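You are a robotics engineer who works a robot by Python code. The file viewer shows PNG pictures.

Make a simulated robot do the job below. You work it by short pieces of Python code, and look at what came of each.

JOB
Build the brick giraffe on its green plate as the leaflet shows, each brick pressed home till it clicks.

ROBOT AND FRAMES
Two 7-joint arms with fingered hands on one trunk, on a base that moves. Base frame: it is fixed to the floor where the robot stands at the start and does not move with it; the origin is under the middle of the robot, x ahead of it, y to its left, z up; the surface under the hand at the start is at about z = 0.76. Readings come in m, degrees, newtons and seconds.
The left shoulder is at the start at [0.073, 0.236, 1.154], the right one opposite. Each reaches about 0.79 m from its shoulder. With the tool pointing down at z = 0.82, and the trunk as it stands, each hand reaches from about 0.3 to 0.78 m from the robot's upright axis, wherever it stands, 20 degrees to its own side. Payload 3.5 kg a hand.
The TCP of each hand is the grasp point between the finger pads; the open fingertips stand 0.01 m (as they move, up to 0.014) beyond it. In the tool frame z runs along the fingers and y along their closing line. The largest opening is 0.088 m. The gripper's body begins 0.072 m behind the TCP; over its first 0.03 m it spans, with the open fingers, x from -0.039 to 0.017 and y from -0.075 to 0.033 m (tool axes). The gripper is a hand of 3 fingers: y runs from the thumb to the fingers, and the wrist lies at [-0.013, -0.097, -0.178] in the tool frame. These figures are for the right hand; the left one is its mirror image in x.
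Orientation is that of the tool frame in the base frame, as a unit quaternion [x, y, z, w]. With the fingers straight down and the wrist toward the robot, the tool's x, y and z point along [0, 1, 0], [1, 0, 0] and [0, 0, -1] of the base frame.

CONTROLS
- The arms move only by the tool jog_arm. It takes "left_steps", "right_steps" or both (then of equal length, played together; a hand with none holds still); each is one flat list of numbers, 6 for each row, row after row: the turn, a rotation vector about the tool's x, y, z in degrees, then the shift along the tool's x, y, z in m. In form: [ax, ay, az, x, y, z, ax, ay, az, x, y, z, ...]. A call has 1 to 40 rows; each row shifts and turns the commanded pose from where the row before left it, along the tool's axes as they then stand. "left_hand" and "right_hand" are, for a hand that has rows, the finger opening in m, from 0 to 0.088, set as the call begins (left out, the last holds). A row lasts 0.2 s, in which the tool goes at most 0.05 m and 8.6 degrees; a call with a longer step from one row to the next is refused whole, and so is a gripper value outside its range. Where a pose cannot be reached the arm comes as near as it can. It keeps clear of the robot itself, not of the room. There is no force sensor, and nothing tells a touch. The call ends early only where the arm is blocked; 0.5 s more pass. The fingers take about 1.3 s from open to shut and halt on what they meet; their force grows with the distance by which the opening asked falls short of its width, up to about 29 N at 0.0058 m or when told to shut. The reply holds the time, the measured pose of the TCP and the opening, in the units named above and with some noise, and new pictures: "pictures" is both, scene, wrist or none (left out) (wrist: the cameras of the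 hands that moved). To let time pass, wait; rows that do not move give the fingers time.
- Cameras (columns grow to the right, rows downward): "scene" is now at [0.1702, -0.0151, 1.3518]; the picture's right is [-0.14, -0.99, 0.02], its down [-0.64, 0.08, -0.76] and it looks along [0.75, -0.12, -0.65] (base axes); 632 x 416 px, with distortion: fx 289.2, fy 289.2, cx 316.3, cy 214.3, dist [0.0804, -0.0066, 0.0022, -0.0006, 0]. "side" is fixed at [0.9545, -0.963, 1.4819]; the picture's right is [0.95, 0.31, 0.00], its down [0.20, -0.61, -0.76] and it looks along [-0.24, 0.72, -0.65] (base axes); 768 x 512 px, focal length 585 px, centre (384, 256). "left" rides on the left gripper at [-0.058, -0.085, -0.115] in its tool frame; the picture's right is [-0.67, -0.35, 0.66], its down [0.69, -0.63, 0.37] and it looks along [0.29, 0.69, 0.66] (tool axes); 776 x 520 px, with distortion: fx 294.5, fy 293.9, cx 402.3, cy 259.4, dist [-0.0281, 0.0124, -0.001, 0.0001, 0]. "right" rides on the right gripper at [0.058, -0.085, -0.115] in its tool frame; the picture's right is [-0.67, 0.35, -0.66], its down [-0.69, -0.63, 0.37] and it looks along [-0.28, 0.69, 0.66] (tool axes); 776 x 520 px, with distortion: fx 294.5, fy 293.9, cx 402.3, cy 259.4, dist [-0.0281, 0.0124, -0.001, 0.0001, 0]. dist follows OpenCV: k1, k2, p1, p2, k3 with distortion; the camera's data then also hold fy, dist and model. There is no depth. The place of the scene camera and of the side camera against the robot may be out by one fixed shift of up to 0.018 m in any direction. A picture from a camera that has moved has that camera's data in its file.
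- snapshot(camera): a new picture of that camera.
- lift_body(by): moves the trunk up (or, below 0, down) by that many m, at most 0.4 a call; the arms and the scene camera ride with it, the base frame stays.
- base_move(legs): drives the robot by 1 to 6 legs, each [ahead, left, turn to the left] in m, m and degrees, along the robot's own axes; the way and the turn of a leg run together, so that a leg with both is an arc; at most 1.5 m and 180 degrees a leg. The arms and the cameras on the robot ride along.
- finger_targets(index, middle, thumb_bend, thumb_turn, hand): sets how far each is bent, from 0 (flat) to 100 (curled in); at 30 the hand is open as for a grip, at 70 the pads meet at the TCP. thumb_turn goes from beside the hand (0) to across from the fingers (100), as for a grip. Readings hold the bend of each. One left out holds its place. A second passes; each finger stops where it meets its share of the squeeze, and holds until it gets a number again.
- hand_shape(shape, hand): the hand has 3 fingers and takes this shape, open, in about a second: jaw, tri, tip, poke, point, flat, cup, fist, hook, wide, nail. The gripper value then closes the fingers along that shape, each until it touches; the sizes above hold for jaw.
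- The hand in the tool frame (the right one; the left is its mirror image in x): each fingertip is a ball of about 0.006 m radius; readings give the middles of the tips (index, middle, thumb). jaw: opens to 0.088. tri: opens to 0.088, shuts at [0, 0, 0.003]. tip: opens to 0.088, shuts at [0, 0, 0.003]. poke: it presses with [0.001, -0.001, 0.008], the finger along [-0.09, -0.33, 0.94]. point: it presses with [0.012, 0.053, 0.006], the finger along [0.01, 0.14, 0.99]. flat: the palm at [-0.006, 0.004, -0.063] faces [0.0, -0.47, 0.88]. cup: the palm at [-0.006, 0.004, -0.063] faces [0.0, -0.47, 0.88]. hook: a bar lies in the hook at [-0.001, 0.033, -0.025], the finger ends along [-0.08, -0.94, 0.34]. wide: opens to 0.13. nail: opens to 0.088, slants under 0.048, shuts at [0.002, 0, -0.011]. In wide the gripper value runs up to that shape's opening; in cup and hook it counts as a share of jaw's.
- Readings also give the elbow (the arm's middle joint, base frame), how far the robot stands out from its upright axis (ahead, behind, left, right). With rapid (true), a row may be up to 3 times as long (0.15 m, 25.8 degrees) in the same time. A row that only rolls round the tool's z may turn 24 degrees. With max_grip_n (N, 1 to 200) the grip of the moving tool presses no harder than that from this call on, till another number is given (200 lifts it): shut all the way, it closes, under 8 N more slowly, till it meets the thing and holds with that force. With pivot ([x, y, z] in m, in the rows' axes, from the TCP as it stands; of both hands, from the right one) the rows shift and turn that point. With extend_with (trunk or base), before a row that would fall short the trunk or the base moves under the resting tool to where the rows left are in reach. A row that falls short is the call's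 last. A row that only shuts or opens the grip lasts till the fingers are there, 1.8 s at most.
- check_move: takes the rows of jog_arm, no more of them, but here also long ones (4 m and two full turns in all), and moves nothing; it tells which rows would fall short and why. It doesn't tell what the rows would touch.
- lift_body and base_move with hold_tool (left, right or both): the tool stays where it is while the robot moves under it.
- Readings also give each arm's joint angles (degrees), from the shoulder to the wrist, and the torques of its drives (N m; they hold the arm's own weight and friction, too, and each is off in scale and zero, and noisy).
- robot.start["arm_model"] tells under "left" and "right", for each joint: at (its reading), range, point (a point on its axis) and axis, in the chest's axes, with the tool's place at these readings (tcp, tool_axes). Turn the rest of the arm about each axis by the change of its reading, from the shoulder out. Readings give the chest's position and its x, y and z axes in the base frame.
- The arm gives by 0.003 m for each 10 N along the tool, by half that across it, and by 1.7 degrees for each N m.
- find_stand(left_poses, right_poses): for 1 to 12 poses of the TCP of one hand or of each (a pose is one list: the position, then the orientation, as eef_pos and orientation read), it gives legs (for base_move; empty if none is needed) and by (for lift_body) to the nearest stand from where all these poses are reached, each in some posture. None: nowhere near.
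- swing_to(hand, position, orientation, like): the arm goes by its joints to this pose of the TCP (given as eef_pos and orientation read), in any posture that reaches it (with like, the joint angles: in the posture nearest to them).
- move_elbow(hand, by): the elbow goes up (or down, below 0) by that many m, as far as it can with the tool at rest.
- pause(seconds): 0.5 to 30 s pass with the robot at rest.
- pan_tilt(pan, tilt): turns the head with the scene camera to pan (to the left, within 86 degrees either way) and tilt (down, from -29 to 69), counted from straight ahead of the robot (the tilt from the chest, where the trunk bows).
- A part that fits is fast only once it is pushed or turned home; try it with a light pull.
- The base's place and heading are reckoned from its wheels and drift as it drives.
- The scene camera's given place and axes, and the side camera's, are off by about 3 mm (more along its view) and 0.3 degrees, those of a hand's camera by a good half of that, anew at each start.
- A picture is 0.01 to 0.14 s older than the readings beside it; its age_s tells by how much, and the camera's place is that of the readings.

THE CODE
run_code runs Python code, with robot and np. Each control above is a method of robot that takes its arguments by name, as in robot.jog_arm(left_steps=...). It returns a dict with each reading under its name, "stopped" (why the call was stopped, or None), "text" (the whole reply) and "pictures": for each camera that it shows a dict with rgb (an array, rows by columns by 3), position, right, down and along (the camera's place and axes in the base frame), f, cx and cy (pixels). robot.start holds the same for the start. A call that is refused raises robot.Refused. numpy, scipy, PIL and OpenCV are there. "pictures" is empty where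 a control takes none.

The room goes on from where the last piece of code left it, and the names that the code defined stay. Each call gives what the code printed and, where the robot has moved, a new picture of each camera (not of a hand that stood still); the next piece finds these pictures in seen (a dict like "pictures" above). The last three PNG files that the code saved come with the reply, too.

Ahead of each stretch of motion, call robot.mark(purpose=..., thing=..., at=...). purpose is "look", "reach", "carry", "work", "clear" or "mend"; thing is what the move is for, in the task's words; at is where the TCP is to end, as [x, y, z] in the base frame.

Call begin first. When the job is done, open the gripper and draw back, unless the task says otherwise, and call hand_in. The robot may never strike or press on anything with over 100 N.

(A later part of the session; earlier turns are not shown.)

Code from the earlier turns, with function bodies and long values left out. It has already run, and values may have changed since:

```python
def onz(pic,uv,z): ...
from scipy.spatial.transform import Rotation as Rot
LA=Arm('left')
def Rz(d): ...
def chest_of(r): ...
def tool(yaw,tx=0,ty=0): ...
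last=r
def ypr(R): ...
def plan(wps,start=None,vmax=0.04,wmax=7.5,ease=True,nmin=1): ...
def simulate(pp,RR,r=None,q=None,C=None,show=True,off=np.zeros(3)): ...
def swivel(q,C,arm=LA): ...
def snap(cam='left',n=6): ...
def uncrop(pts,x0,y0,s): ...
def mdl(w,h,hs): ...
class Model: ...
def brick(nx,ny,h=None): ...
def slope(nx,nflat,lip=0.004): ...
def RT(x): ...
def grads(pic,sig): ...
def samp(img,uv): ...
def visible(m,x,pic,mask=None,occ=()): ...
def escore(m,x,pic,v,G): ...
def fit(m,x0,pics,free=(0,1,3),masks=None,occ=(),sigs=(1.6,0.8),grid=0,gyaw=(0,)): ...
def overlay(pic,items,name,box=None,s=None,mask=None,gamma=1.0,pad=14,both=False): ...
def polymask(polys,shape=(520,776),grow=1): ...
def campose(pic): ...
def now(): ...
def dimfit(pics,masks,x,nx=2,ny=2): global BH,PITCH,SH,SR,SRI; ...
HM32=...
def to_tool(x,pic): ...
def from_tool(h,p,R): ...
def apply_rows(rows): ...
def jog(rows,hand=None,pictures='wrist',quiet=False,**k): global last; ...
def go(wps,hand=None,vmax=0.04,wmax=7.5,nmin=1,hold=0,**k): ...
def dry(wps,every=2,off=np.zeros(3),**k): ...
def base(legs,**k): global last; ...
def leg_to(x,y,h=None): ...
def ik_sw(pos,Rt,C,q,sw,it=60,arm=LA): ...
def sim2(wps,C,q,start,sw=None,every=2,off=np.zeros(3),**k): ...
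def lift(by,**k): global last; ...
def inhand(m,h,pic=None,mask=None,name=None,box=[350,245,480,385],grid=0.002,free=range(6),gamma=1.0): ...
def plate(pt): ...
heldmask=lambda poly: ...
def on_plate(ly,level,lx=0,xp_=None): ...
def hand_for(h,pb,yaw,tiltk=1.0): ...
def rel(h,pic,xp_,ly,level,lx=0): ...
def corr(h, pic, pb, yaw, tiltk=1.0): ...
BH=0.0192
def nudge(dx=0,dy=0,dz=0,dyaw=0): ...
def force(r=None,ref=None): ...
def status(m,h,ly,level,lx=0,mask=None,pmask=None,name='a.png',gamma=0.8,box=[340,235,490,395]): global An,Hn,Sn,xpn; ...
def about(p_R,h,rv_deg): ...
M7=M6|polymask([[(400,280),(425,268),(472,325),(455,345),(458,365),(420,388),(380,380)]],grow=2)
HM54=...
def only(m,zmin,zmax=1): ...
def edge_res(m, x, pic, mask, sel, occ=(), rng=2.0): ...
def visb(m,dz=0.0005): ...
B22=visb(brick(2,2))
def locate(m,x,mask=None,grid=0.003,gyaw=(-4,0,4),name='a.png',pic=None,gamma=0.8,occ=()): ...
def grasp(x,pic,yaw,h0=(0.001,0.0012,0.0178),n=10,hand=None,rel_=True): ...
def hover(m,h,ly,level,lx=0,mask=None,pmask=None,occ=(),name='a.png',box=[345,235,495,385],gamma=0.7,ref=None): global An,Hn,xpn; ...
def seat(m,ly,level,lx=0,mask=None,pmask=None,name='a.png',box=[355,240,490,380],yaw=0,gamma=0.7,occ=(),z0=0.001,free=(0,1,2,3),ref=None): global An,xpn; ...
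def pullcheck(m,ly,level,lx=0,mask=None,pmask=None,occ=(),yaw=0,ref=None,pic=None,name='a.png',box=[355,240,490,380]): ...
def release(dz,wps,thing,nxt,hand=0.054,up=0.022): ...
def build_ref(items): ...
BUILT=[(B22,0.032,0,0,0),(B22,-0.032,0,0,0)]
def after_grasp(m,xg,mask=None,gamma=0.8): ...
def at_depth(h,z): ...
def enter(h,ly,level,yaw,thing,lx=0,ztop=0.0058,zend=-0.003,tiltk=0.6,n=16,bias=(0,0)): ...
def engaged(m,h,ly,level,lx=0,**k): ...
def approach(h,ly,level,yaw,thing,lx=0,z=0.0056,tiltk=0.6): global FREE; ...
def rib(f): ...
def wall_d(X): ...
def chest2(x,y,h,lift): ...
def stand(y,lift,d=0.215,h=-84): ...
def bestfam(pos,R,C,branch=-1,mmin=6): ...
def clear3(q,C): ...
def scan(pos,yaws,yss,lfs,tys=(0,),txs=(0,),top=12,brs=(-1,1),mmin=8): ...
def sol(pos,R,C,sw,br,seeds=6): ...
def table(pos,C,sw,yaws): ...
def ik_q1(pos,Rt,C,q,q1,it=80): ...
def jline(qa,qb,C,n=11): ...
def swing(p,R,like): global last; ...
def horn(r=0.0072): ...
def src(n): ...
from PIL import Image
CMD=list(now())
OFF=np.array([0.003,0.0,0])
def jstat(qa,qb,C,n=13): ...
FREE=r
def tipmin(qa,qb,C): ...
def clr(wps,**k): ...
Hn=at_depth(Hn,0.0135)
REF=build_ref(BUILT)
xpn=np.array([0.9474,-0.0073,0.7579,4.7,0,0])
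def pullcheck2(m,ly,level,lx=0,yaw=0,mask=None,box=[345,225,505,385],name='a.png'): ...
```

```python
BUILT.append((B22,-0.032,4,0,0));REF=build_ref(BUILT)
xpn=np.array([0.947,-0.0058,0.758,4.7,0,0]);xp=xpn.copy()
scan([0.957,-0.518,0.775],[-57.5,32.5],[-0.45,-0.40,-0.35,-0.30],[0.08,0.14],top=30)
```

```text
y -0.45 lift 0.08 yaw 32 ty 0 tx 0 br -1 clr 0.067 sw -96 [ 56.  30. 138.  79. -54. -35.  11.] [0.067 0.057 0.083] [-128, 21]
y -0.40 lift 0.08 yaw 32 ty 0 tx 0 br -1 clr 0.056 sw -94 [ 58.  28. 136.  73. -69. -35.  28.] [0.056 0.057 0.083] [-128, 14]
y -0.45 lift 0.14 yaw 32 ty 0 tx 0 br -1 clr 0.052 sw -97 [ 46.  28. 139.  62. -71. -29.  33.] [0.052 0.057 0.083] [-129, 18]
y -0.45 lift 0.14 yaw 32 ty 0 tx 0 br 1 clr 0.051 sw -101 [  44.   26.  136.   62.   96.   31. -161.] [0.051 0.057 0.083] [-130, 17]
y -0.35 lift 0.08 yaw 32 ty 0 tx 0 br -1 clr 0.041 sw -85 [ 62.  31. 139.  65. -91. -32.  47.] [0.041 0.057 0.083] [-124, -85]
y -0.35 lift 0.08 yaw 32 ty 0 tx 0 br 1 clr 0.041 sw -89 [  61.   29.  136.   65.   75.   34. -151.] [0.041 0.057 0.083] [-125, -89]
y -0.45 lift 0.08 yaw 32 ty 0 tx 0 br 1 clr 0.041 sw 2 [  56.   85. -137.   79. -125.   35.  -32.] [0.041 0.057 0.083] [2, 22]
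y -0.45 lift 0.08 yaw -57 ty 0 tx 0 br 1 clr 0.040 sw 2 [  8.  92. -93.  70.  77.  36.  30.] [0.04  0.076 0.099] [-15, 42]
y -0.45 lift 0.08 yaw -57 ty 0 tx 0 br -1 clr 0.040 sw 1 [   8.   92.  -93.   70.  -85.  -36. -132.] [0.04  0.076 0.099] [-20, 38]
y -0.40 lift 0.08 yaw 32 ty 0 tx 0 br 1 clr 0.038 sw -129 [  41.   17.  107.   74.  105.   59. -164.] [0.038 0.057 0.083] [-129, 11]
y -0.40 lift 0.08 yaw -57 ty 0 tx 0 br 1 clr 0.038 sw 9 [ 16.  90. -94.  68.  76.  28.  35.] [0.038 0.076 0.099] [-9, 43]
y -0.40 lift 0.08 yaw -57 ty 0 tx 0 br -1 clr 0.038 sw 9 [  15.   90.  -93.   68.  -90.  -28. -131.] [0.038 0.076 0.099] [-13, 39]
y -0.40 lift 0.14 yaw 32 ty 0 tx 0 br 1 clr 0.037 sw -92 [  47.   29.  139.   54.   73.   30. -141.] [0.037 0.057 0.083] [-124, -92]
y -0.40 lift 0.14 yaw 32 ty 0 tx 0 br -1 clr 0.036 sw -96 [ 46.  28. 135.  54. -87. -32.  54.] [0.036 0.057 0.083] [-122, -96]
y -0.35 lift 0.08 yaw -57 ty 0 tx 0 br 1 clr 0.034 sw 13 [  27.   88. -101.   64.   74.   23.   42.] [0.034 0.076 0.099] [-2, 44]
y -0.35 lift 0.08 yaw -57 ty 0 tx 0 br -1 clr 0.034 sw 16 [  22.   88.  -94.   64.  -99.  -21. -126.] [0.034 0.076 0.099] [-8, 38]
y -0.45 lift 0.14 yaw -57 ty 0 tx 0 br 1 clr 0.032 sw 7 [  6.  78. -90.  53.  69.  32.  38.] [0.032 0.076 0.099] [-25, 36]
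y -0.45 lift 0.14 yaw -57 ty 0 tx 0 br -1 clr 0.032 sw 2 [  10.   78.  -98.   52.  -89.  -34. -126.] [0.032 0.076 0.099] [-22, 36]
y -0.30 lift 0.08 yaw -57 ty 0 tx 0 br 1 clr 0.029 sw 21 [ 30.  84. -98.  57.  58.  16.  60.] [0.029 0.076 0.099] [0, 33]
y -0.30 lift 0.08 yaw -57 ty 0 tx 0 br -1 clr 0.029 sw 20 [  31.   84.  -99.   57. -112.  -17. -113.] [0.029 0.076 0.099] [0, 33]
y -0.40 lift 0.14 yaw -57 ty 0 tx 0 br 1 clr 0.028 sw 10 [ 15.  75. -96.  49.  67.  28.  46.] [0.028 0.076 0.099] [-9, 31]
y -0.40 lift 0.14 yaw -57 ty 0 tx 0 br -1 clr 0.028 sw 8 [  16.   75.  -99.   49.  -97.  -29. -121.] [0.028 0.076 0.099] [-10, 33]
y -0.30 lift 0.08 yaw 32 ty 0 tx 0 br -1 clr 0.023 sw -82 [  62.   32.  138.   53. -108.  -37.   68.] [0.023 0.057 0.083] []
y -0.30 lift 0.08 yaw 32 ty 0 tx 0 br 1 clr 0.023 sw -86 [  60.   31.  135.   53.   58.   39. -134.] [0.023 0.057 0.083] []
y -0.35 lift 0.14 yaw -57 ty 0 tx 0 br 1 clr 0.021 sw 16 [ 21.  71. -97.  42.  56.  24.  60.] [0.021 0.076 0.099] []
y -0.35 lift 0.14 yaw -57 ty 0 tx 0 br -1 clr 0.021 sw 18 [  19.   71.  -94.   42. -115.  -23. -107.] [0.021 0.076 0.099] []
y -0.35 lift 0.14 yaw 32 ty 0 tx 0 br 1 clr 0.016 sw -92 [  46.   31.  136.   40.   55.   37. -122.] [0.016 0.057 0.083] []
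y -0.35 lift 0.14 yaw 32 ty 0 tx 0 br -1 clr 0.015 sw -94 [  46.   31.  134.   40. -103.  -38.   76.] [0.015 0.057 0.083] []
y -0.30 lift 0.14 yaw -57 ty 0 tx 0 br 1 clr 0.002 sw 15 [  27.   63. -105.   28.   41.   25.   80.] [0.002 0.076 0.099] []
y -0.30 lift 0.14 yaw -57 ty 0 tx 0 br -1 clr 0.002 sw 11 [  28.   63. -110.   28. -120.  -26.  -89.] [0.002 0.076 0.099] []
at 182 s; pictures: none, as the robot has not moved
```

```python
C=chest_of(last);Cw=(C[0],C[1]+OFF);q0=np.array(last['left_joint angles'])
print(C[1], last['robot x, y, heading'])
ys=-0.44;CF=stand(ys,0.08);CF=(CF[0],CF[1]+[0,0,0.003]);dF=CF[1]-Cw[1];print(CF[1],dF)
pF=np.array([0.957,-0.518,0.775])
for z in (0.95,0.99):
  pP=np.r_[pF[:2],z]-np.r_[dF[:2],0]-OFF
  rows,pp,RR=plan([(CMD[0]+[0,0,0.03],CMD[1]),(pP,tool(32.5))],start=tuple(CMD))
  qs=simulate(pp,RR,show=False);print('rows to',pP,np.round(qs[-1]),'sw %.0f'%swivel(qs[-1],C))
  for sw in (None,10,20,30):
    qh=qs[-1] if sw is None else ik_sw(pP,tool(32.5),C,qs[-1],sw)[0]
    cd=np.min([clear3(qh,(Cw[0],Cw[1]+dF*t)) for t in np.linspace(0,1,14)],0)
    rows,pp2,RR2=plan([(pF,tool(32.5))],start=(np.r_[pF[:2],z],tool(32.5)))
    qd=simulate(pp2,RR2,q=qh,C=CF,show=False)
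    print('  sw',sw,np.round(qh),'drive',np.round(cd,3),'down',np.round(np.min([clear3(q_,CF) for q_ in qd],0),3),np.round(qd[-1]),'sw %.0f'%swivel(qd[-1],CF))
```

```text
[0.1699 0.2041 1.231 ] [0.1706, 0.1938, -84.4]
[ 0.2358 -0.4282  1.2313] [ 0.0629 -0.6323  0.0003]
rows to [0.8911 0.1143 0.95  ] [-38. 129. -34.  99.  95. -38. 145.] sw 7
  sw None [-38. 129. -34.  99.  95. -38. 145.] drive [0.073 0.07  0.078] down [-0.007  0.057  0.083] [-18.  74. -18.  77.  63. -75. 145.] sw 65
  sw 10 [-33. 127. -36.  99.  94. -41. 146.] drive [0.073 0.07  0.078] down [-0.005  0.057  0.083] [-16.  76. -22.  77.  64. -74. 146.] sw 62
  sw 20 [-13. 122. -49. 100.  91. -50. 146.] drive [0.073 0.07  0.078] down [0.006 0.057 0.083] [ -6.  84. -44.  78.  69. -64. 151.] sw 46
  sw 30 [ 24. 119. -79. 101.  87. -58. 146.] drive [0.073 0.07  0.078] down [0.021 0.057 0.083] [ 19.  90. -82.  78.  72. -53. 157.] sw 28
rows to [0.8911 0.1143 0.99  ] [-28. 135. -44. 101. 102. -36. 137.] sw 4
  sw None [-28. 135. -44. 101. 102. -36. 137.] drive [0.108 0.092 0.078] down [-0.007  0.057  0.083] [-18.  74. -19.  77.  63. -75. 145.] sw 65
  sw 10 [-20. 132. -47. 102. 100. -41. 139.] drive [0.108 0.092 0.078] down [-0.     0.057  0.083] [-13.  80. -31.  77.  66. -69. 149.] sw 54
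  sw 20 [ -3. 128. -57. 103.  96. -50. 141.] drive [0.108 0.092 0.078] down [0.01  0.057 0.083] [ -1.  86. -53.  78.  70. -61. 153.] sw 41
  sw 30 [ 22. 125. -75. 103.  93. -59. 142.] drive [0.108 0.092 0.078] down [0.02  0.057 0.083] [ 17.  90. -79.  78.  72. -53. 156.] sw 29
at 182 s; pictures: none, as the robot has not moved
```

```python
z=0.96;pP=np.r_[pF[:2],z]-np.r_[dF[:2],0]-OFF
rows,pp,RR=plan([(CMD[0]+[0,0,0.03],CMD[1]),(pP,tool(32.5))],start=tuple(CMD))
qs=simulate(pp,RR,show=True)
qh=qs[-1]
for q1 in (-30,-15,0,15,30,45,55,65,75):
    qh,e=ik_q1(pP,tool(32.5),C,qh,q1)
    cd=np.min([clear3(qh,(Cw[0],Cw[1]+dF*t)) for t in np.linspace(0,1,14)],0)
    rows,pp2,RR2=plan([(pF,tool(32.5))],start=(np.r_[pF[:2],z],tool(32.5)))
    qd=simulate(pp2,RR2,q=qh,C=CF,show=False)
    print('q1',q1,'%.4f'%e,np.round(qh),'elb',np.round(LA.fk(qh,C)[2][3],2),'sw %.0f'%swivel(qh,C),'drive',np.round(cd,3),'down',np.round(np.min([clear3(q_,CF) for q_ in qd],0),3),np.round(qd[-1]),'sw %.0f'%swivel(qd[-1],CF),np.round(LA.fk(qd[-1],CF)[2][3],2))
```

```text
[ 0.95  -0.037  0.86 ] [  5.  78. -22.  64.  65. -68. 105.] e0.0000 elb [0.71 0.18 1.15] clr [0.056 0.034]
[ 0.95  -0.037  0.881] [  3.  81. -20.  67.  68. -70. 106.] e0.0000 elb [0.71 0.19 1.17] clr [0.06  0.034]
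[ 0.947 -0.03   0.912] [  1.  85. -18.  71.  74. -77. 113.] e0.0000 elb [0.71 0.19 1.19] clr [0.07  0.036]
[ 0.937 -0.004  0.935] [ -8.  92. -15.  78.  81. -80. 124.] e0.0000 elb [0.71 0.21 1.23] clr [0.082 0.044]
[0.924 0.03  0.949] [-24. 103. -11.  84.  88. -74. 133.] e0.0000 elb [0.71 0.21 1.28] clr [0.091 0.055]
[0.91  0.065 0.957] [-34. 121. -23.  91.  97. -52. 138.] e0.0000 elb [0.69 0.17 1.35] clr [0.094 0.066]
[0.896 0.102 0.96 ] [-33. 128. -35.  98.  97. -42. 142.] e0.0000 elb [0.67 0.15 1.38] clr [0.104 0.077]
[0.891 0.114 0.96 ] [-32. 130. -38. 100.  96. -39. 144.] e0.0000 elb [0.67 0.15 1.38] clr [0.109 0.081]
q1 -30 0.0000 [-30. 129. -39. 100.  95. -41. 144.] elb [0.67 0.15 1.38] sw 10 drive [0.081 0.075 0.078] down [-0.004  0.057  0.083] [-16.  77. -24.  77.  65. -73. 147.] sw 60 [ 0.77 -0.38  1.15]
q1 -15 0.0000 [-15. 125. -48. 100.  93. -48. 145.] elb [0.68 0.18 1.37] sw 18 drive [0.081 0.075 0.078] down [0.005 0.057 0.083] [ -8.  84. -41.  78.  68. -65. 151.] sw 48 [ 0.77 -0.4   1.18]
q1 0 0.0000 [  0. 122. -59. 101.  91. -53. 145.] elb [0.68 0.2  1.37] sw 23 drive [0.081 0.075 0.078] down [0.012 0.057 0.083] [  2.  87. -57.  78.  70. -60. 153.] sw 39 [ 0.78 -0.43  1.19]
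q1 15 0.0000 [ 15. 121. -71. 102.  90. -57. 145.] elb [0.68 0.21 1.36] sw 28 drive [0.081 0.075 0.078] down [0.018 0.057 0.083] [ 12.  89. -73.  78.  72. -55. 156.] sw 32 [ 0.78 -0.44  1.2 ]
q1 30 0.0000 [ 30. 120. -83. 102.  88. -60. 145.] elb [0.69 0.22 1.36] sw 32 drive [0.081 0.075 0.078] down [0.023 0.057 0.083] [ 24.  90. -88.  78.  73. -51. 157.] sw 25 [ 0.78 -0.46  1.21]
q1 45 0.0000 [ 45. 120. -96. 102.  87. -63. 145.] elb [0.69 0.23 1.35] sw 35 drive [0.081 0.075 0.078] down [0.028 0.057 0.083] [  35.   89. -104.   78.   73.  -46.  159.] sw 19 [ 0.78 -0.48  1.21]
q1 55 0.0000 [  55.  121. -104.  102.   86.  -65.  145.] elb [0.69 0.24 1.34] sw 38 drive [0.081 0.075 0.078] down [0.032 0.057 0.083] [  42.   89. -114.   78.   74.  -43.  161.] sw 14 [ 0.78 -0.49  1.22]
q1 65 0.0000 [  65.  121. -113.  101.   85.  -67.  145.] elb [0.69 0.24 1.34] sw 41 drive [0.081 0.075 0.078] down [0.035 0.057 0.083] [  49.   87. -125.   78.   74.  -40.  162.] sw 10 [ 0.78 -0.51  1.22]
q1 75 0.0000 [  75.  122. -121.  101.   84.  -70.  144.] elb [0.69 0.25 1.33] sw 44 drive [0.081 0.075 0.078] down [0.038 0.057 0.083] [  55.   85. -135.   78.   75.  -36.  164.] sw 4 [ 0.77 -0.52  1.22]
at 182 s; pictures: none, as the robot has not moved
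```

```python
qh,e=ik_q1(pP,tool(32.5),C,qh,66);print(np.round(qh))
for pa in ([0.945,-0.035,0.89],[0.93,-0.02,0.90],[0.91,0.0,0.91]):
    rows,pp,RR=plan([(CMD[0]+[0,0,0.026],CMD[1]),(np.array(pa),tool(8))],start=tuple(CMD))
    qa=simulate(pp,RR,show=False)[-1];print(pa,np.round(qa));jline(qa,qh,Cw,n=9)
```

```text
[  66.  121. -113.  101.   85.  -68.  145.]
[0.945, -0.035, 0.89] [  2.  82. -20.  69.  70. -73. 112.]
0.0 [ 0.948 -0.035  0.89 ] [ 8. -0. -0.] dev 0.000 [0.061 0.079 0.035]
0.1 [ 0.934 -0.064  0.908] [ 5. -2. -0.] dev 0.050 [0.048 0.061 0.053]
0.2 [ 0.926 -0.076  0.927] [ 4. -3.  0.] dev 0.081 [0.048 0.05  0.063]
0.4 [ 0.923 -0.072  0.943] [ 4. -5.  0.] dev 0.097 [0.056 0.049 0.067]
0.5 [ 0.923 -0.053  0.958] [ 7. -6.  1.] dev 0.099 [0.066 0.056 0.065]
0.6 [ 0.924 -0.022  0.969] [11. -6.  1.] dev 0.088 [0.079 0.068 0.061]
0.8 [0.922 0.018 0.974] [17. -5.  0.] dev 0.068 [0.096 0.08  0.058]
0.9 [0.914 0.065 0.972] [24. -3. -0.] dev 0.039 [0.116 0.092 0.063]
1.0 [0.894 0.114 0.96 ] [32. -0. -0.] dev 0.000 [0.138 0.111 0.078]
[0.93, -0.02, 0.9] [ -6.  87. -18.  77.  72. -73. 117.]
0.0 [ 0.933 -0.02   0.9  ] [ 8. -0.  0.] dev 0.000 [0.058 0.072 0.049]
0.1 [ 0.919 -0.044  0.911] [ 6. -1.  0.] dev 0.042 [0.043 0.052 0.065]
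0.2 [ 0.912 -0.053  0.924] [ 5. -2.  1.] dev 0.068 [0.043 0.041 0.074]
0.4 [ 0.91  -0.048  0.938] [ 6. -3.  1.] dev 0.081 [0.05  0.041 0.076]
0.5 [ 0.913 -0.032  0.952] [ 9. -4.  1.] dev 0.082 [0.063 0.05  0.072]
0.6 [ 0.916 -0.005  0.964] [13. -5.  1.] dev 0.074 [0.079 0.063 0.067]
0.8 [0.916 0.031 0.971] [18. -4.  1.] dev 0.057 [0.097 0.076 0.063]
0.9 [0.91  0.072 0.97 ] [25. -3.  0.] dev 0.033 [0.118 0.092 0.066]
1.0 [0.894 0.114 0.96 ] [32. -0. -0.] dev 0.000 [0.138 0.111 0.078]
[0.91, 0.0, 0.91] [-16.  94. -14.  86.  74. -69. 124.]
0.0 [ 0.913 -0.     0.91 ] [8. 0. 0.] dev 0.000 [0.06  0.053 0.066]
0.1 [ 0.902 -0.016  0.914] [ 7. -0.  1.] dev 0.031 [0.047 0.039 0.079]
0.2 [ 0.898 -0.021  0.923] [ 7. -1.  1.] dev 0.051 [0.046 0.033 0.084]
0.4 [ 0.899 -0.017  0.936] [ 8. -2.  2.] dev 0.060 [0.053 0.036 0.083]
0.5 [ 0.903 -0.003  0.949] [11. -4.  2.] dev 0.062 [0.067 0.047 0.078]
0.6 [0.908 0.019 0.961] [15. -4.  2.] dev 0.057 [0.084 0.061 0.072]
0.8 [0.91  0.047 0.968] [20. -4.  1.] dev 0.045 [0.103 0.076 0.068]
0.9 [0.906 0.08  0.969] [26. -3.  0.] dev 0.027 [0.121 0.093 0.069]
1.0 [0.894 0.114 0.96 ] [32. -0. -0.] dev 0.000 [0.138 0.111 0.078]
at 182 s; pictures: none, as the robot has not moved
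```

```python
def letgo(dz,up,thing,hand=0.054,to=None):
    robot.mark(purpose="clear",thing=thing,at=list(map(float,CMD[0]+[0,0,up])))
    rows1,_,_=plan([nudge(0,0,-dz)],start=tuple(CMD))
    r=jog(rows1,quiet=True,pictures='none')
    rows2,_,_=plan([(CMD[0]+[0,0,up],CMD[1])]+(to or []),start=tuple(CMD),vmax=0.035)
    return jog(np.vstack([np.zeros((2,6)),rows2]),hand=hand)
r=letgo(4.0,0.036,"yellow 2x2 brick")
A=snap(n=8)
xq,sc=fit(REF,xpn,A,masks=HM54,free=(0,1,2,3),sigs=(1.8,1,0.7));print(xq,sc);xpn=xq.copy();xpn[2]=0.758
overlay(A,[(REF,xq)],'a.png',both=True,gamma=0.7,mask=HM54)
qa=np.array(last['left_joint angles']);C=chest_of(last);qh,e=ik_q1(pP,tool(32.5),C,qh,66)
print(np.round(np.min([clear3(qa+(qh-qa)*t,(C[0],C[1]+OFF)) for t in np.linspace(0,1,13)],0),3),tipmin(qa,qh,C))
robot.mark(purpose="reach",thing="brown 2x2 brick (far one)",at=[0.957,-0.518,0.776])
r=swing(pP,tool(32.5),qh)
```

```text
cam-pose [ 0.9503 -0.0369  0.8572] [4.47 0.05 0.62] | err mm [0.7 0.4 1.2] deg [ 0.12 -0.09  0.04] sw 79
t 184.9 stop None p [ 0.9507 -0.0392  0.892 ] ypr [4.46 0.3  0.5 ] w 0.0533 
 q [1.7, 82.3, -19.3, 67.9, 69.5, -70.1, 105.9] elb [0.7082, 0.1925, 1.1781] 
 tq [6.29, 13.19, 3.57, -1.46, -0.18, -0.03, 0.15] tips [[-0.0061, 0.0318, 0.0026], [0.0086, 0.0335, 0.0037], [0.0001, -0.0336, 0.0026]] 
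 base [0.1706, 0.1938, -84.4] chest [0.169, 0.2038, 1.2322]
 cam-pose [ 0.9506 -0.037   0.8922] [4.41 0.12 0.52] | err mm [1.  0.3 0.2] deg [ 0.02 -0.02 -0.03] sw 76
[ 0.9485 -0.0057  0.7592  4.7183  0.      0.    ] 0.7879239069238438
[0.053 0.049 0.03 ] 0.8834627032495126
t 187.3 stop None p [0.8916 0.1137 0.9604] ypr [32.36 -0.2   0.11] w 0.0533 
 q [60.8, 121.3, -109.3, 101.7, 85.1, -66.1, 144.5] elb [0.687, 0.2395, 1.3424] 
 tq [2.6, 6.44, 2.64, -3.01, -0.15, -0.19, 0.13] tips [[-0.0061, 0.0318, 0.0026], [0.0086, 0.0335, 0.0037], [0.0001, -0.0336, 0.0026]] 
 base [0.1706, 0.1938, -84.4] chest [0.1694, 0.2036, 1.2315]
 err mm [-0.6 -0.   1.1] sw 39
at 187 s; pictures: scene, left, side, a.png
```

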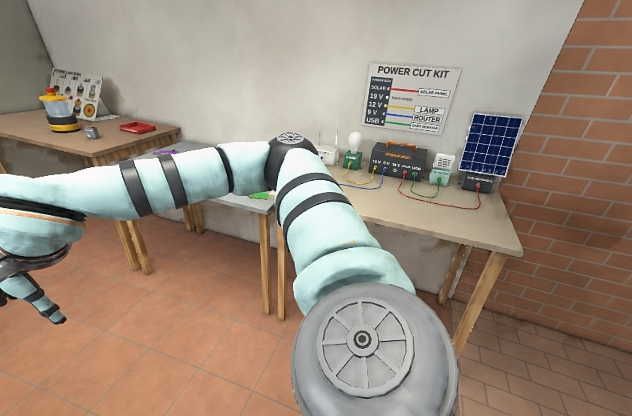

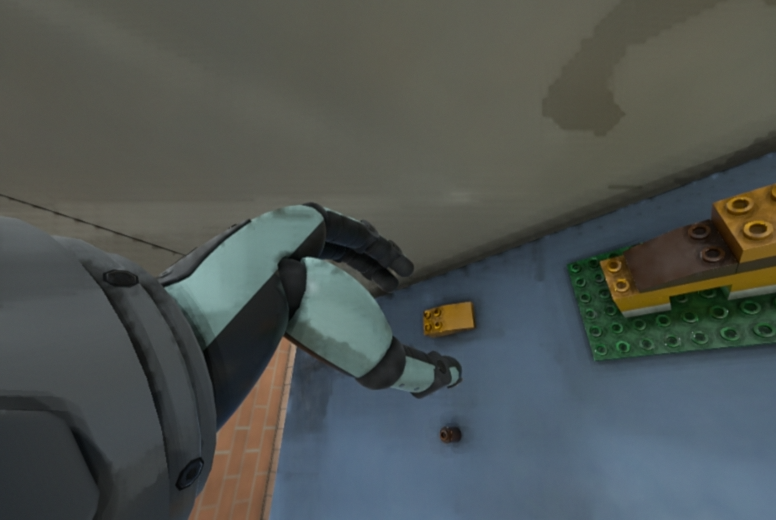

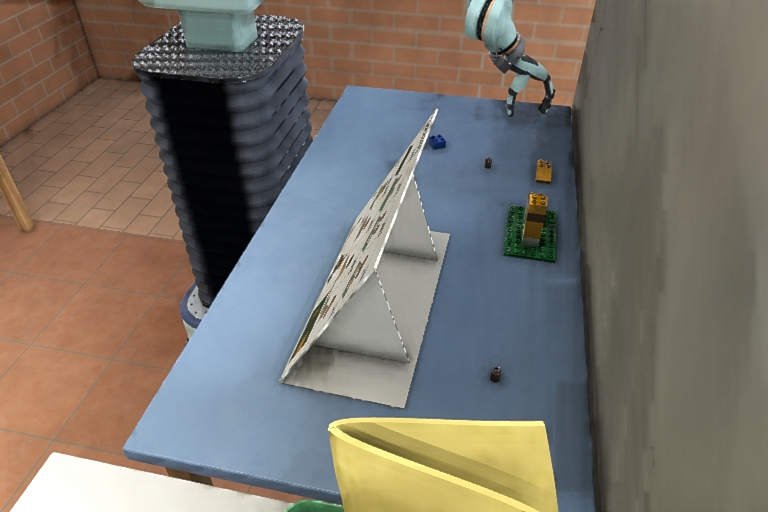

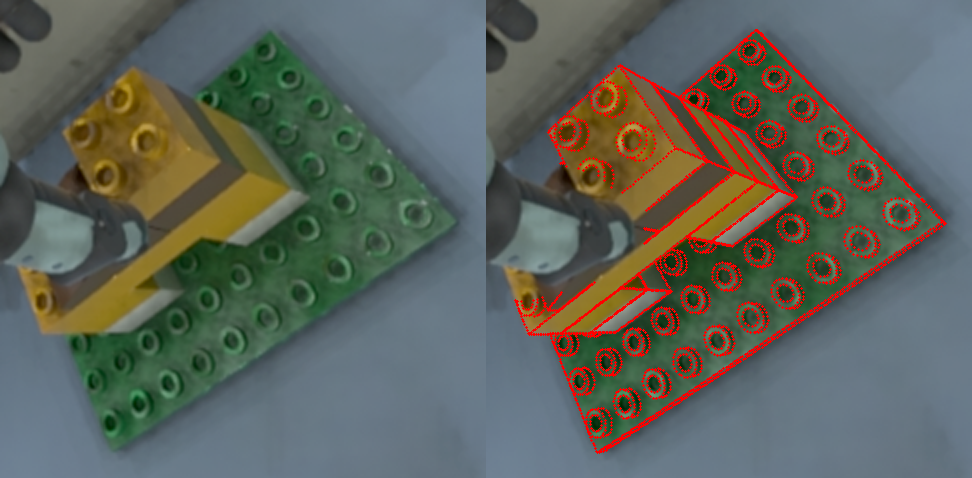

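```python
HD=slope(4,2,0.0065)
A=snap(n=8);APh=A
xhd,sc=fit(HD,[0.948,0.222,0.758,-80],A,masks=HM54,grid=0.008,gyaw=(-8,-4,0,4));print('head',xhd,sc)
print('horn1',onz(A,(447,434),0.777))
overlay(A,[(HD,xhd)],'a.png',both=True,gamma=0.7,mask=HM54)
print(leg_to(0.232,-0.432,-84))
robot.mark(purpose="reach",thing="brown 2x2 brick (far one)",at=[0.957,-0.518,0.776])
r=base([leg_to(0.232,-0.432,-84)])
CMD=list(now());print(CMD[0],ypr(CMD[1]))
A=snap(n=6);Image.fromarray(A['rgb']).save('b.png')
```

```text
head [  0.9465   0.2205   0.758  -84.0626   0.       0.    ] 0.8143323782332311
horn1 [0.8209 0.2153 0.777 ]
[0.628802481192573, -0.0021553596320647793, 0.4000000000000057]
t 191.4 stop None p [ 0.9494 -0.4916  0.9596] ypr [32.61 -0.2   0.11] w 0.0533 
 q [60.8, 121.3, -109.2, 101.6, 85.2, -66.0, 144.3] elb [0.7429, -0.3669, 1.3433] 
 tq [2.62, 7.42, 2.44, -2.22, -0.25, -0.06, 0.11] tips [[-0.0061, 0.0318, 0.0026], [0.0086, 0.0335, 0.0037], [0.0001, -0.0336, 0.0026]] 
 base [0.2271, -0.4151, -83.8] chest [0.2276, -0.4054, 1.2321]
[ 0.9503 -0.4916  0.9602] [32.6892 -0.3742  0.124 ]
at 191 s; pictures: scene, right, left, side, a.png, b.png
```

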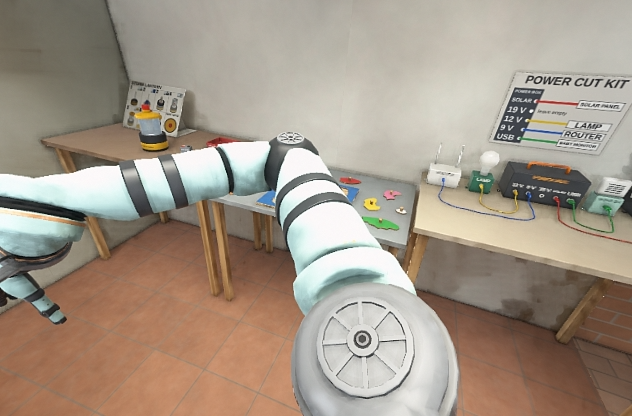

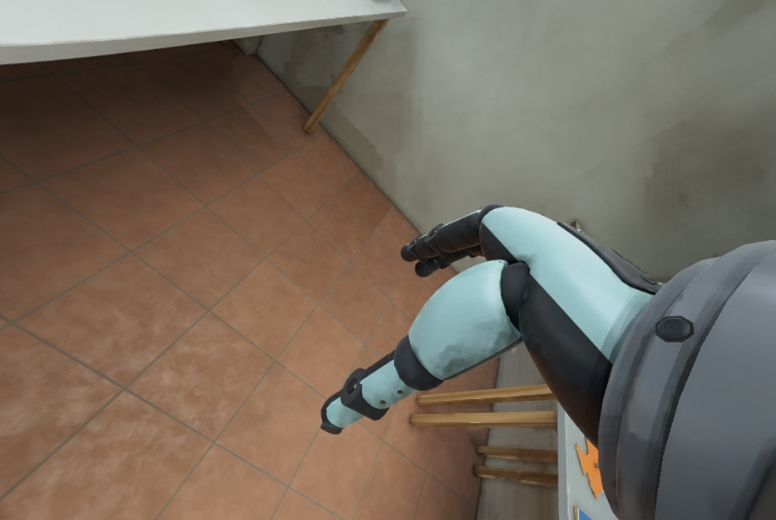

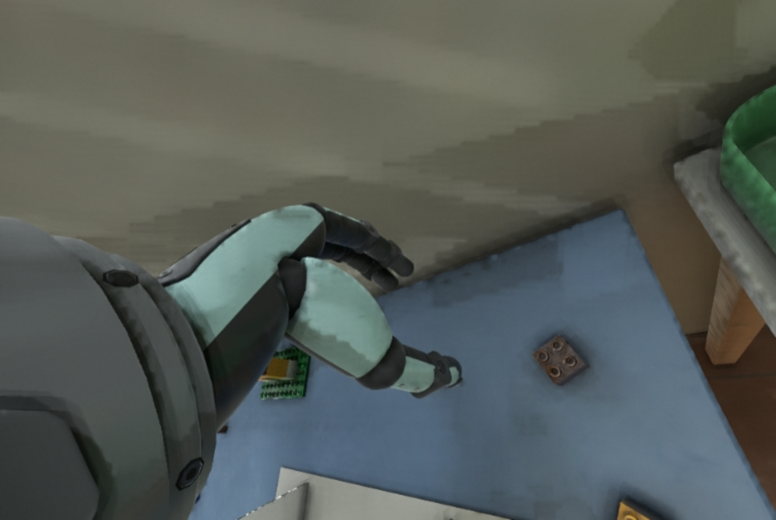

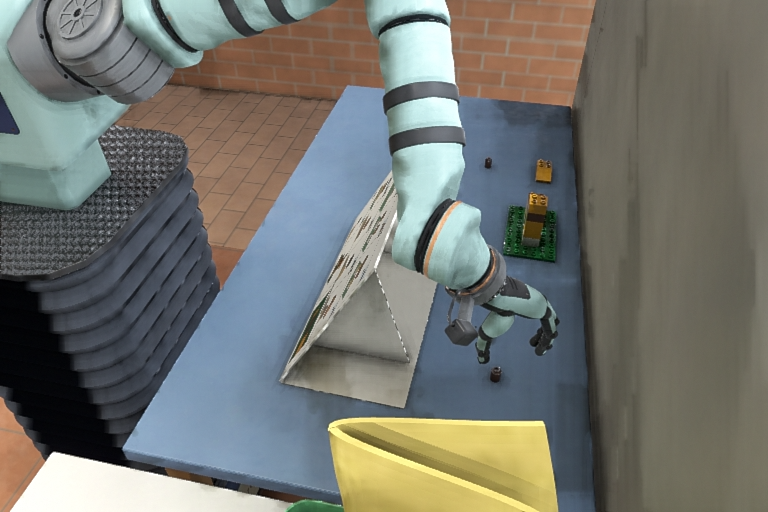

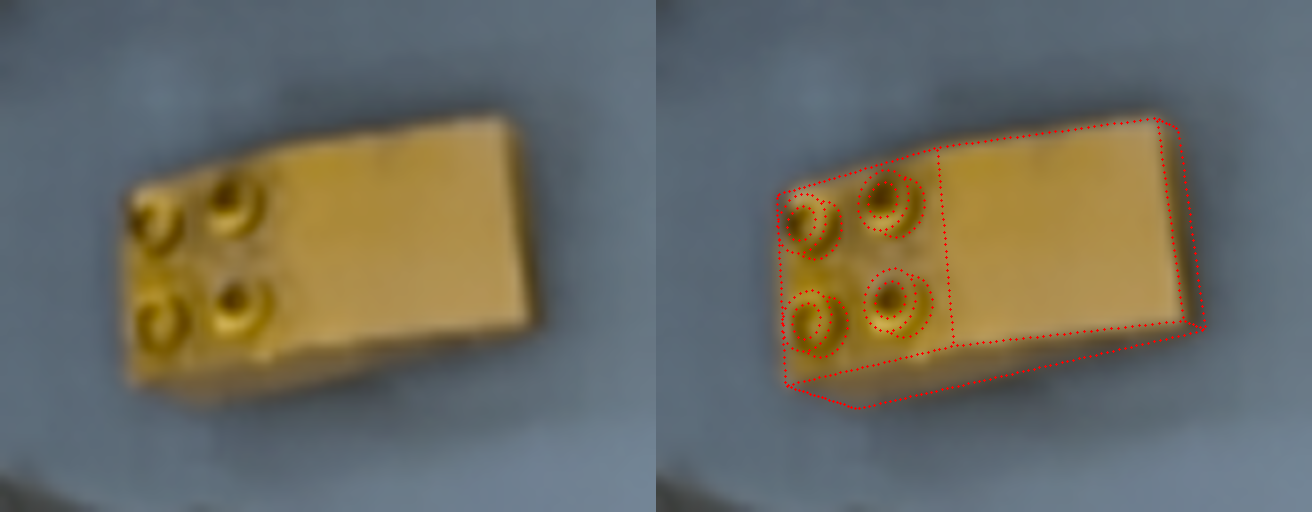

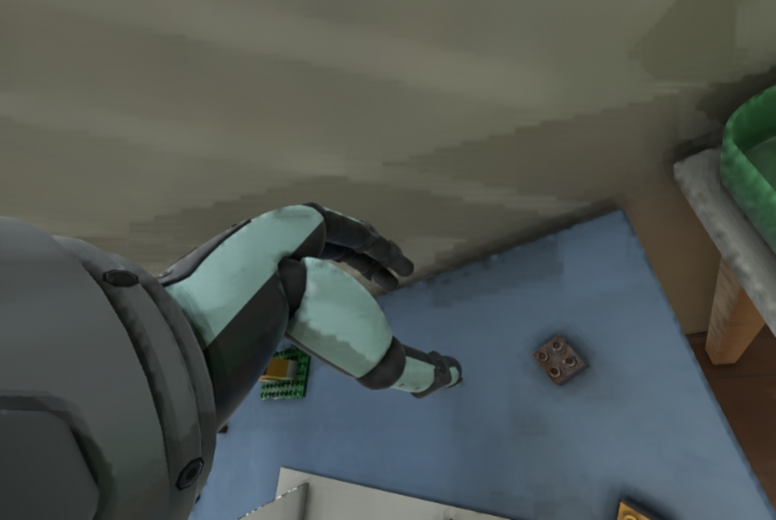

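```python
xb2,sc=fit(B22,[0.951,-0.511,0.758,32.5],A,masks=HM54,grid=0.014,gyaw=(0,));print(xb2,sc)
overlay(A,[(B22,xb2)],'a.png',both=True,gamma=0.7)
OFF=np.r_[np.array([0.957,-0.518])-xb2[:2],0];print('OFF',OFF)
print('table corner',onz(A,(622,209),0.758),'edge',onz(A,(760,490),0.758),'white table corner',onz(A,(675,165),0.76),onz(A,(776,300),0.76))
for z in (0.80,0.84,0.88): print('tub rim if z',z,onz(A,(722,150),z),onz(A,(740,195),z),onz(A,(775,225),z))
print('leaflet foot corner',onz(A,(281,467),0.76))
Rg=tool(xb2[3]);pg=xb2[:3]-Rg@np.array([0.0015,0.0012,0.0172])
q=dry([(pg+[0,0,0.09],Rg),(pg,Rg)],off=OFF,every=1)
print([np.round(clear3(q_,(chest_of(last)[0],chest_of(last)[1]+OFF)),3) for q_ in q])
print('cam',pg+Rg@np.array([-0.058,-0.085,-0.115]),'wrist',LA.fk(q[-1],chest_of(last))[2][5])
```

```text
[ 0.9527 -0.508   0.758  33.485   0.      0.    ] 0.612989899243153
OFF [ 0.0043 -0.01    0.    ]
table corner [ 1.0955 -0.5842  0.758 ] edge [ 0.875  -0.6071  0.758 ] white table corner [ 1.1245 -0.6319  0.76  ] [ 0.9897 -0.6503  0.76  ]
tub rim if z 0.8 [ 1.0966 -0.6528  0.8   ] [ 1.0554 -0.65    0.8   ] [ 1.0278 -0.657   0.8   ]
tub rim if z 0.84 [ 1.0693 -0.6433  0.84  ] [ 1.0341 -0.6409  0.84  ] [ 1.0105 -0.6468  0.84  ]
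tub rim if z 0.88 [ 1.0421 -0.6338  0.88  ] [ 1.0129 -0.6318  0.88  ] [ 0.9933 -0.6367  0.88  ]
leaflet foot corner [ 0.7915 -0.051   0.76  ]
[ 0.95  -0.492  0.96 ] [  61.  121. -109.  101.   85.  -67.  145.] e0.0000 elb [ 0.75 -0.37  1.34] clr [0.093 0.084]
[ 0.951 -0.497  0.94 ] [  60.  117. -111.   99.   84.  -64.  147.] e0.0000 elb [ 0.75 -0.38  1.33] clr [0.088 0.084]
[ 0.952 -0.506  0.903] [  58.  110. -114.   95.   82.  -60.  151.] e0.0000 elb [ 0.76 -0.41  1.31] clr [0.076 0.084]
[ 0.953 -0.51   0.865] [  55.  103. -116.   90.   80.  -54.  154.] e0.0000 elb [ 0.77 -0.44  1.29] clr [0.064 0.084]
[ 0.953 -0.51   0.827] [  52.   96. -118.   84.   79.  -49.  156.] e0.0000 elb [ 0.77 -0.46  1.26] clr [0.048 0.084]
[ 0.953 -0.51   0.789] [  48.   89. -119.   78.   79.  -45.  158.] e0.0000 elb [ 0.77 -0.48  1.23] clr [0.035 0.084]
[ 0.953 -0.51   0.775] [  46.   86. -119.   75.   79.  -43.  158.] e0.0000 elb [ 0.77 -0.48  1.21] clr [0.031 0.084]
6 ['every row is in reach', 'left fingertips at the last pose, as now bent (base frame): [[0.982, -0.498, 0.772], [0.975, -0.485, 0.771], [0.924, -0.529, 0.772]]']
[array([0.103, 0.093, 0.084]), array([0.091, 0.088, 0.084]), array([0.076, 0.08 , 0.084]), array([0.064, 0.079, 0.084]), array([0.048, 0.088, 0.084]), array([0.035, 0.063, 0.084]), array([0.031, 0.054, 0.084])]
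cam [ 0.9136 -0.6052  0.8902] wrist [ 0.8648 -0.5528  0.953 ]
at 191 s; pictures: scene, side, a.png
```

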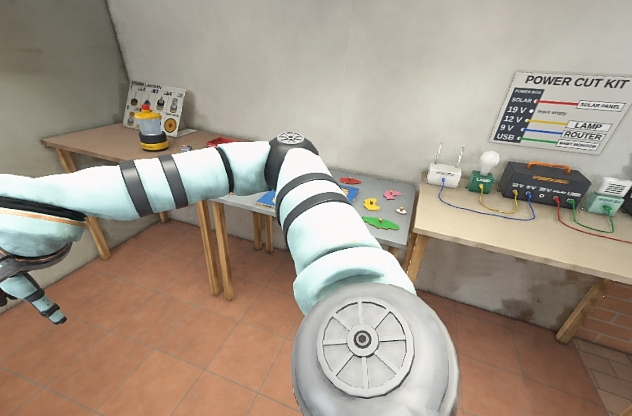

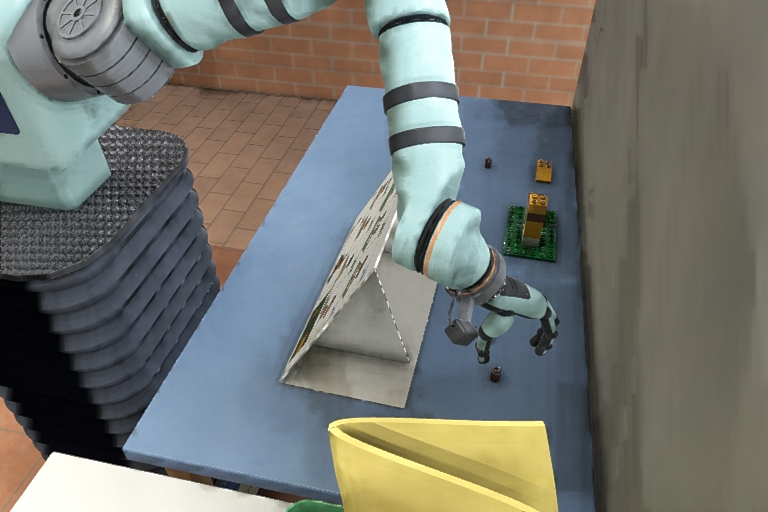

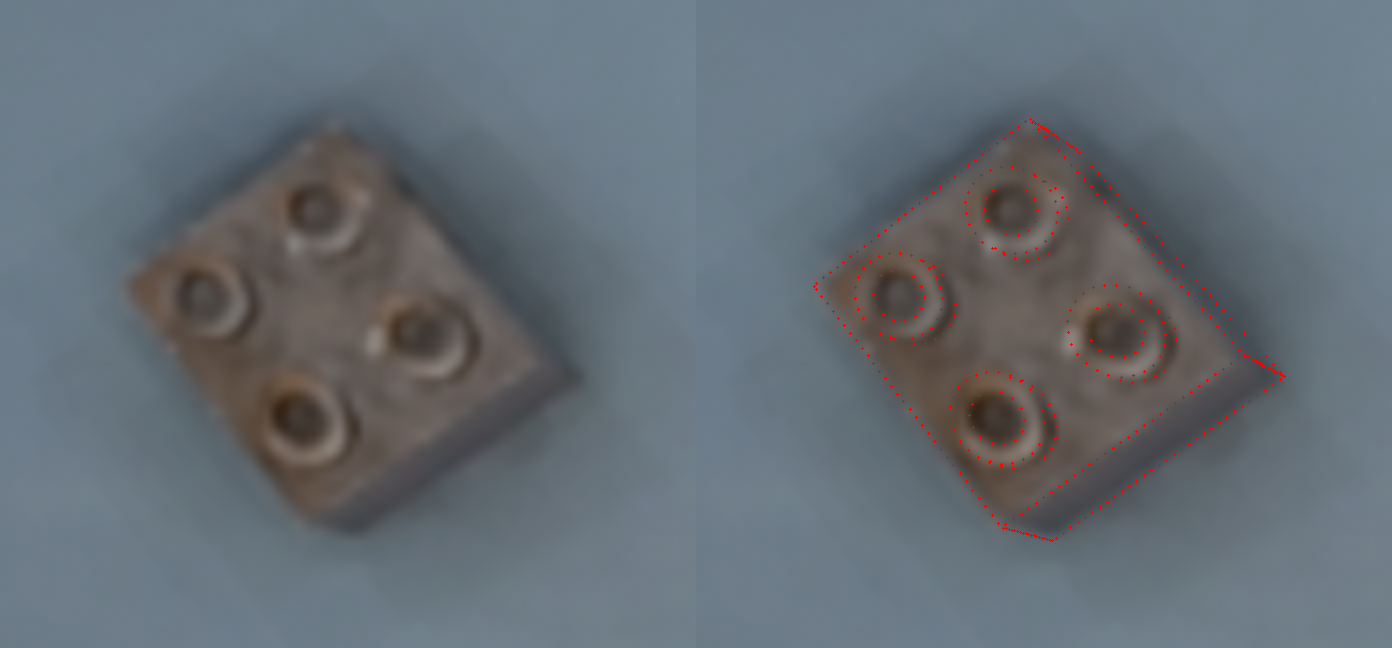

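```python
robot.mark(purpose="reach",thing="brown 2x2 brick (far one)",at=list(map(float,pg)))
r=go([(pg+[0,0,0.09],Rg),(pg+[0,0,0.031],Rg)],vmax=0.035)
xg,xg2,A=locate(B22,xb2,grid=0.004)
qn=np.array(last['left_joint angles']);C=chest_of(last);Cw=(C[0],C[1]+OFF)
print(np.round(clear3(qn,Cw),3),np.round(clear3(LA.ik(pg,Rg,C,qn)[0],Cw),3))
```

```text
t 193.1 stop None p [ 0.9522 -0.5099  0.8054] ypr [33.28  0.    0.  ] w 0.0533 
 q [46.9, 93.4, -114.8, 82.1, 77.6, -47.5, 157.4] elb [0.7703, -0.4649, 1.2447] 
 tq [5.92, 10.67, 0.69, -2.31, -0.17, -0.21, 0.2] tips [[-0.0061, 0.0318, 0.0026], [0.0086, 0.0335, 0.0037], [0.0001, -0.0336, 0.0026]] 
 base [0.2271, -0.415, -83.8] chest [0.2276, -0.4052, 1.2322]
 cam-pose [ 0.9519 -0.5098  0.8074] [33.25 -0.06 -0.01] | err mm [-0.6  0.1  1.2] deg [ 0.03 -0.05 -0.24] sw 19
z fixed [ 0.9522 -0.5081  0.758  33.1275] 0.738
z free  [ 0.9523 -0.5078  0.7575 33.1178] 0.764
[0.04  0.08  0.084] [0.03  0.054 0.084]
at 193 s; pictures: scene, left, side, a.png
```

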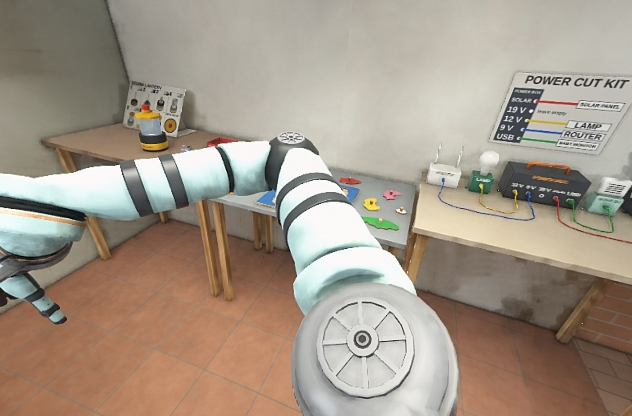

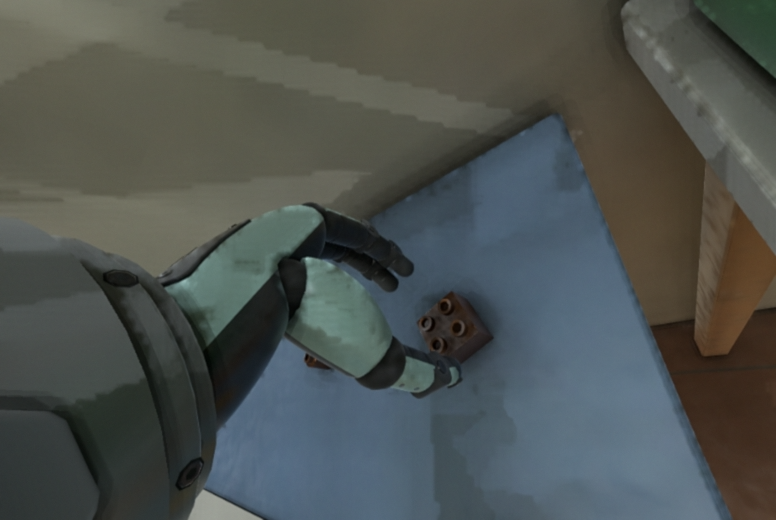

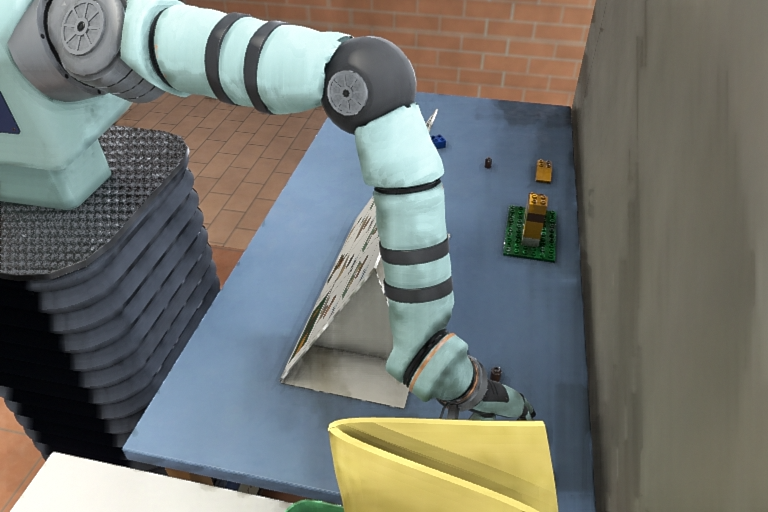

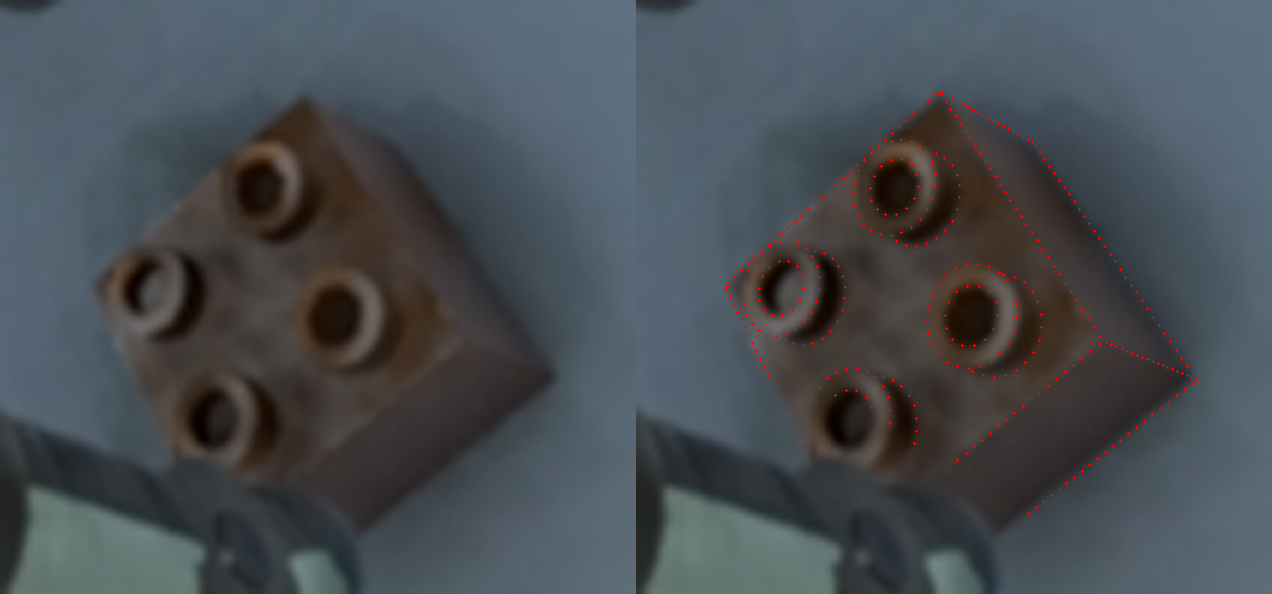

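```python
r=grasp(xg,A,xg[3],h0=(0.0015,0.0012,0.0174),n=12)
ha,hb,Ag=after_grasp(B22,xg)
```

```text
cam-pose [ 0.9524 -0.5103  0.7759] [33.23  0.03  0.05] | err mm [ 0.1 -0.2  1.1] deg [0.03 0.05 0.1 ] sw 15
t 195.4 stop None p [ 0.9519 -0.5099  0.7758] ypr [33.28  0.    0.  ] w 0.026 
 q [45.3, 87.4, -117.3, 76.4, 77.6, -43.6, 158.6] elb [0.7646, -0.4797, 1.2146] 
 tq [5.6, 10.11, 0.24, -3.04, -0.08, -0.11, 0.19] tips [[-0.0047, 0.0183, 0.0029], [0.0096, 0.017, 0.0033], [-0.0006, -0.0235, 0.003]] 
 base [0.2271, -0.415, -83.8] chest [0.2262, -0.4059, 1.23]
 cam-pose [ 0.9523 -0.5101  0.7763] [33.23 -0.01  0.02] | err mm [-0.  -0.   1.5] deg [0.02 0.   0.1 ] sw 15
z fixed [ 0.9511 -0.5098  0.758  35.0181] 0.700
z free  [ 0.9513 -0.5093  0.7574 34.9641] 0.723
zfix [ 0.94 -0.8  18.33] zfree [ 1.2  -0.37 18.9 ] finger y -0.48
at 195 s; pictures: scene, left, side, a.png
```

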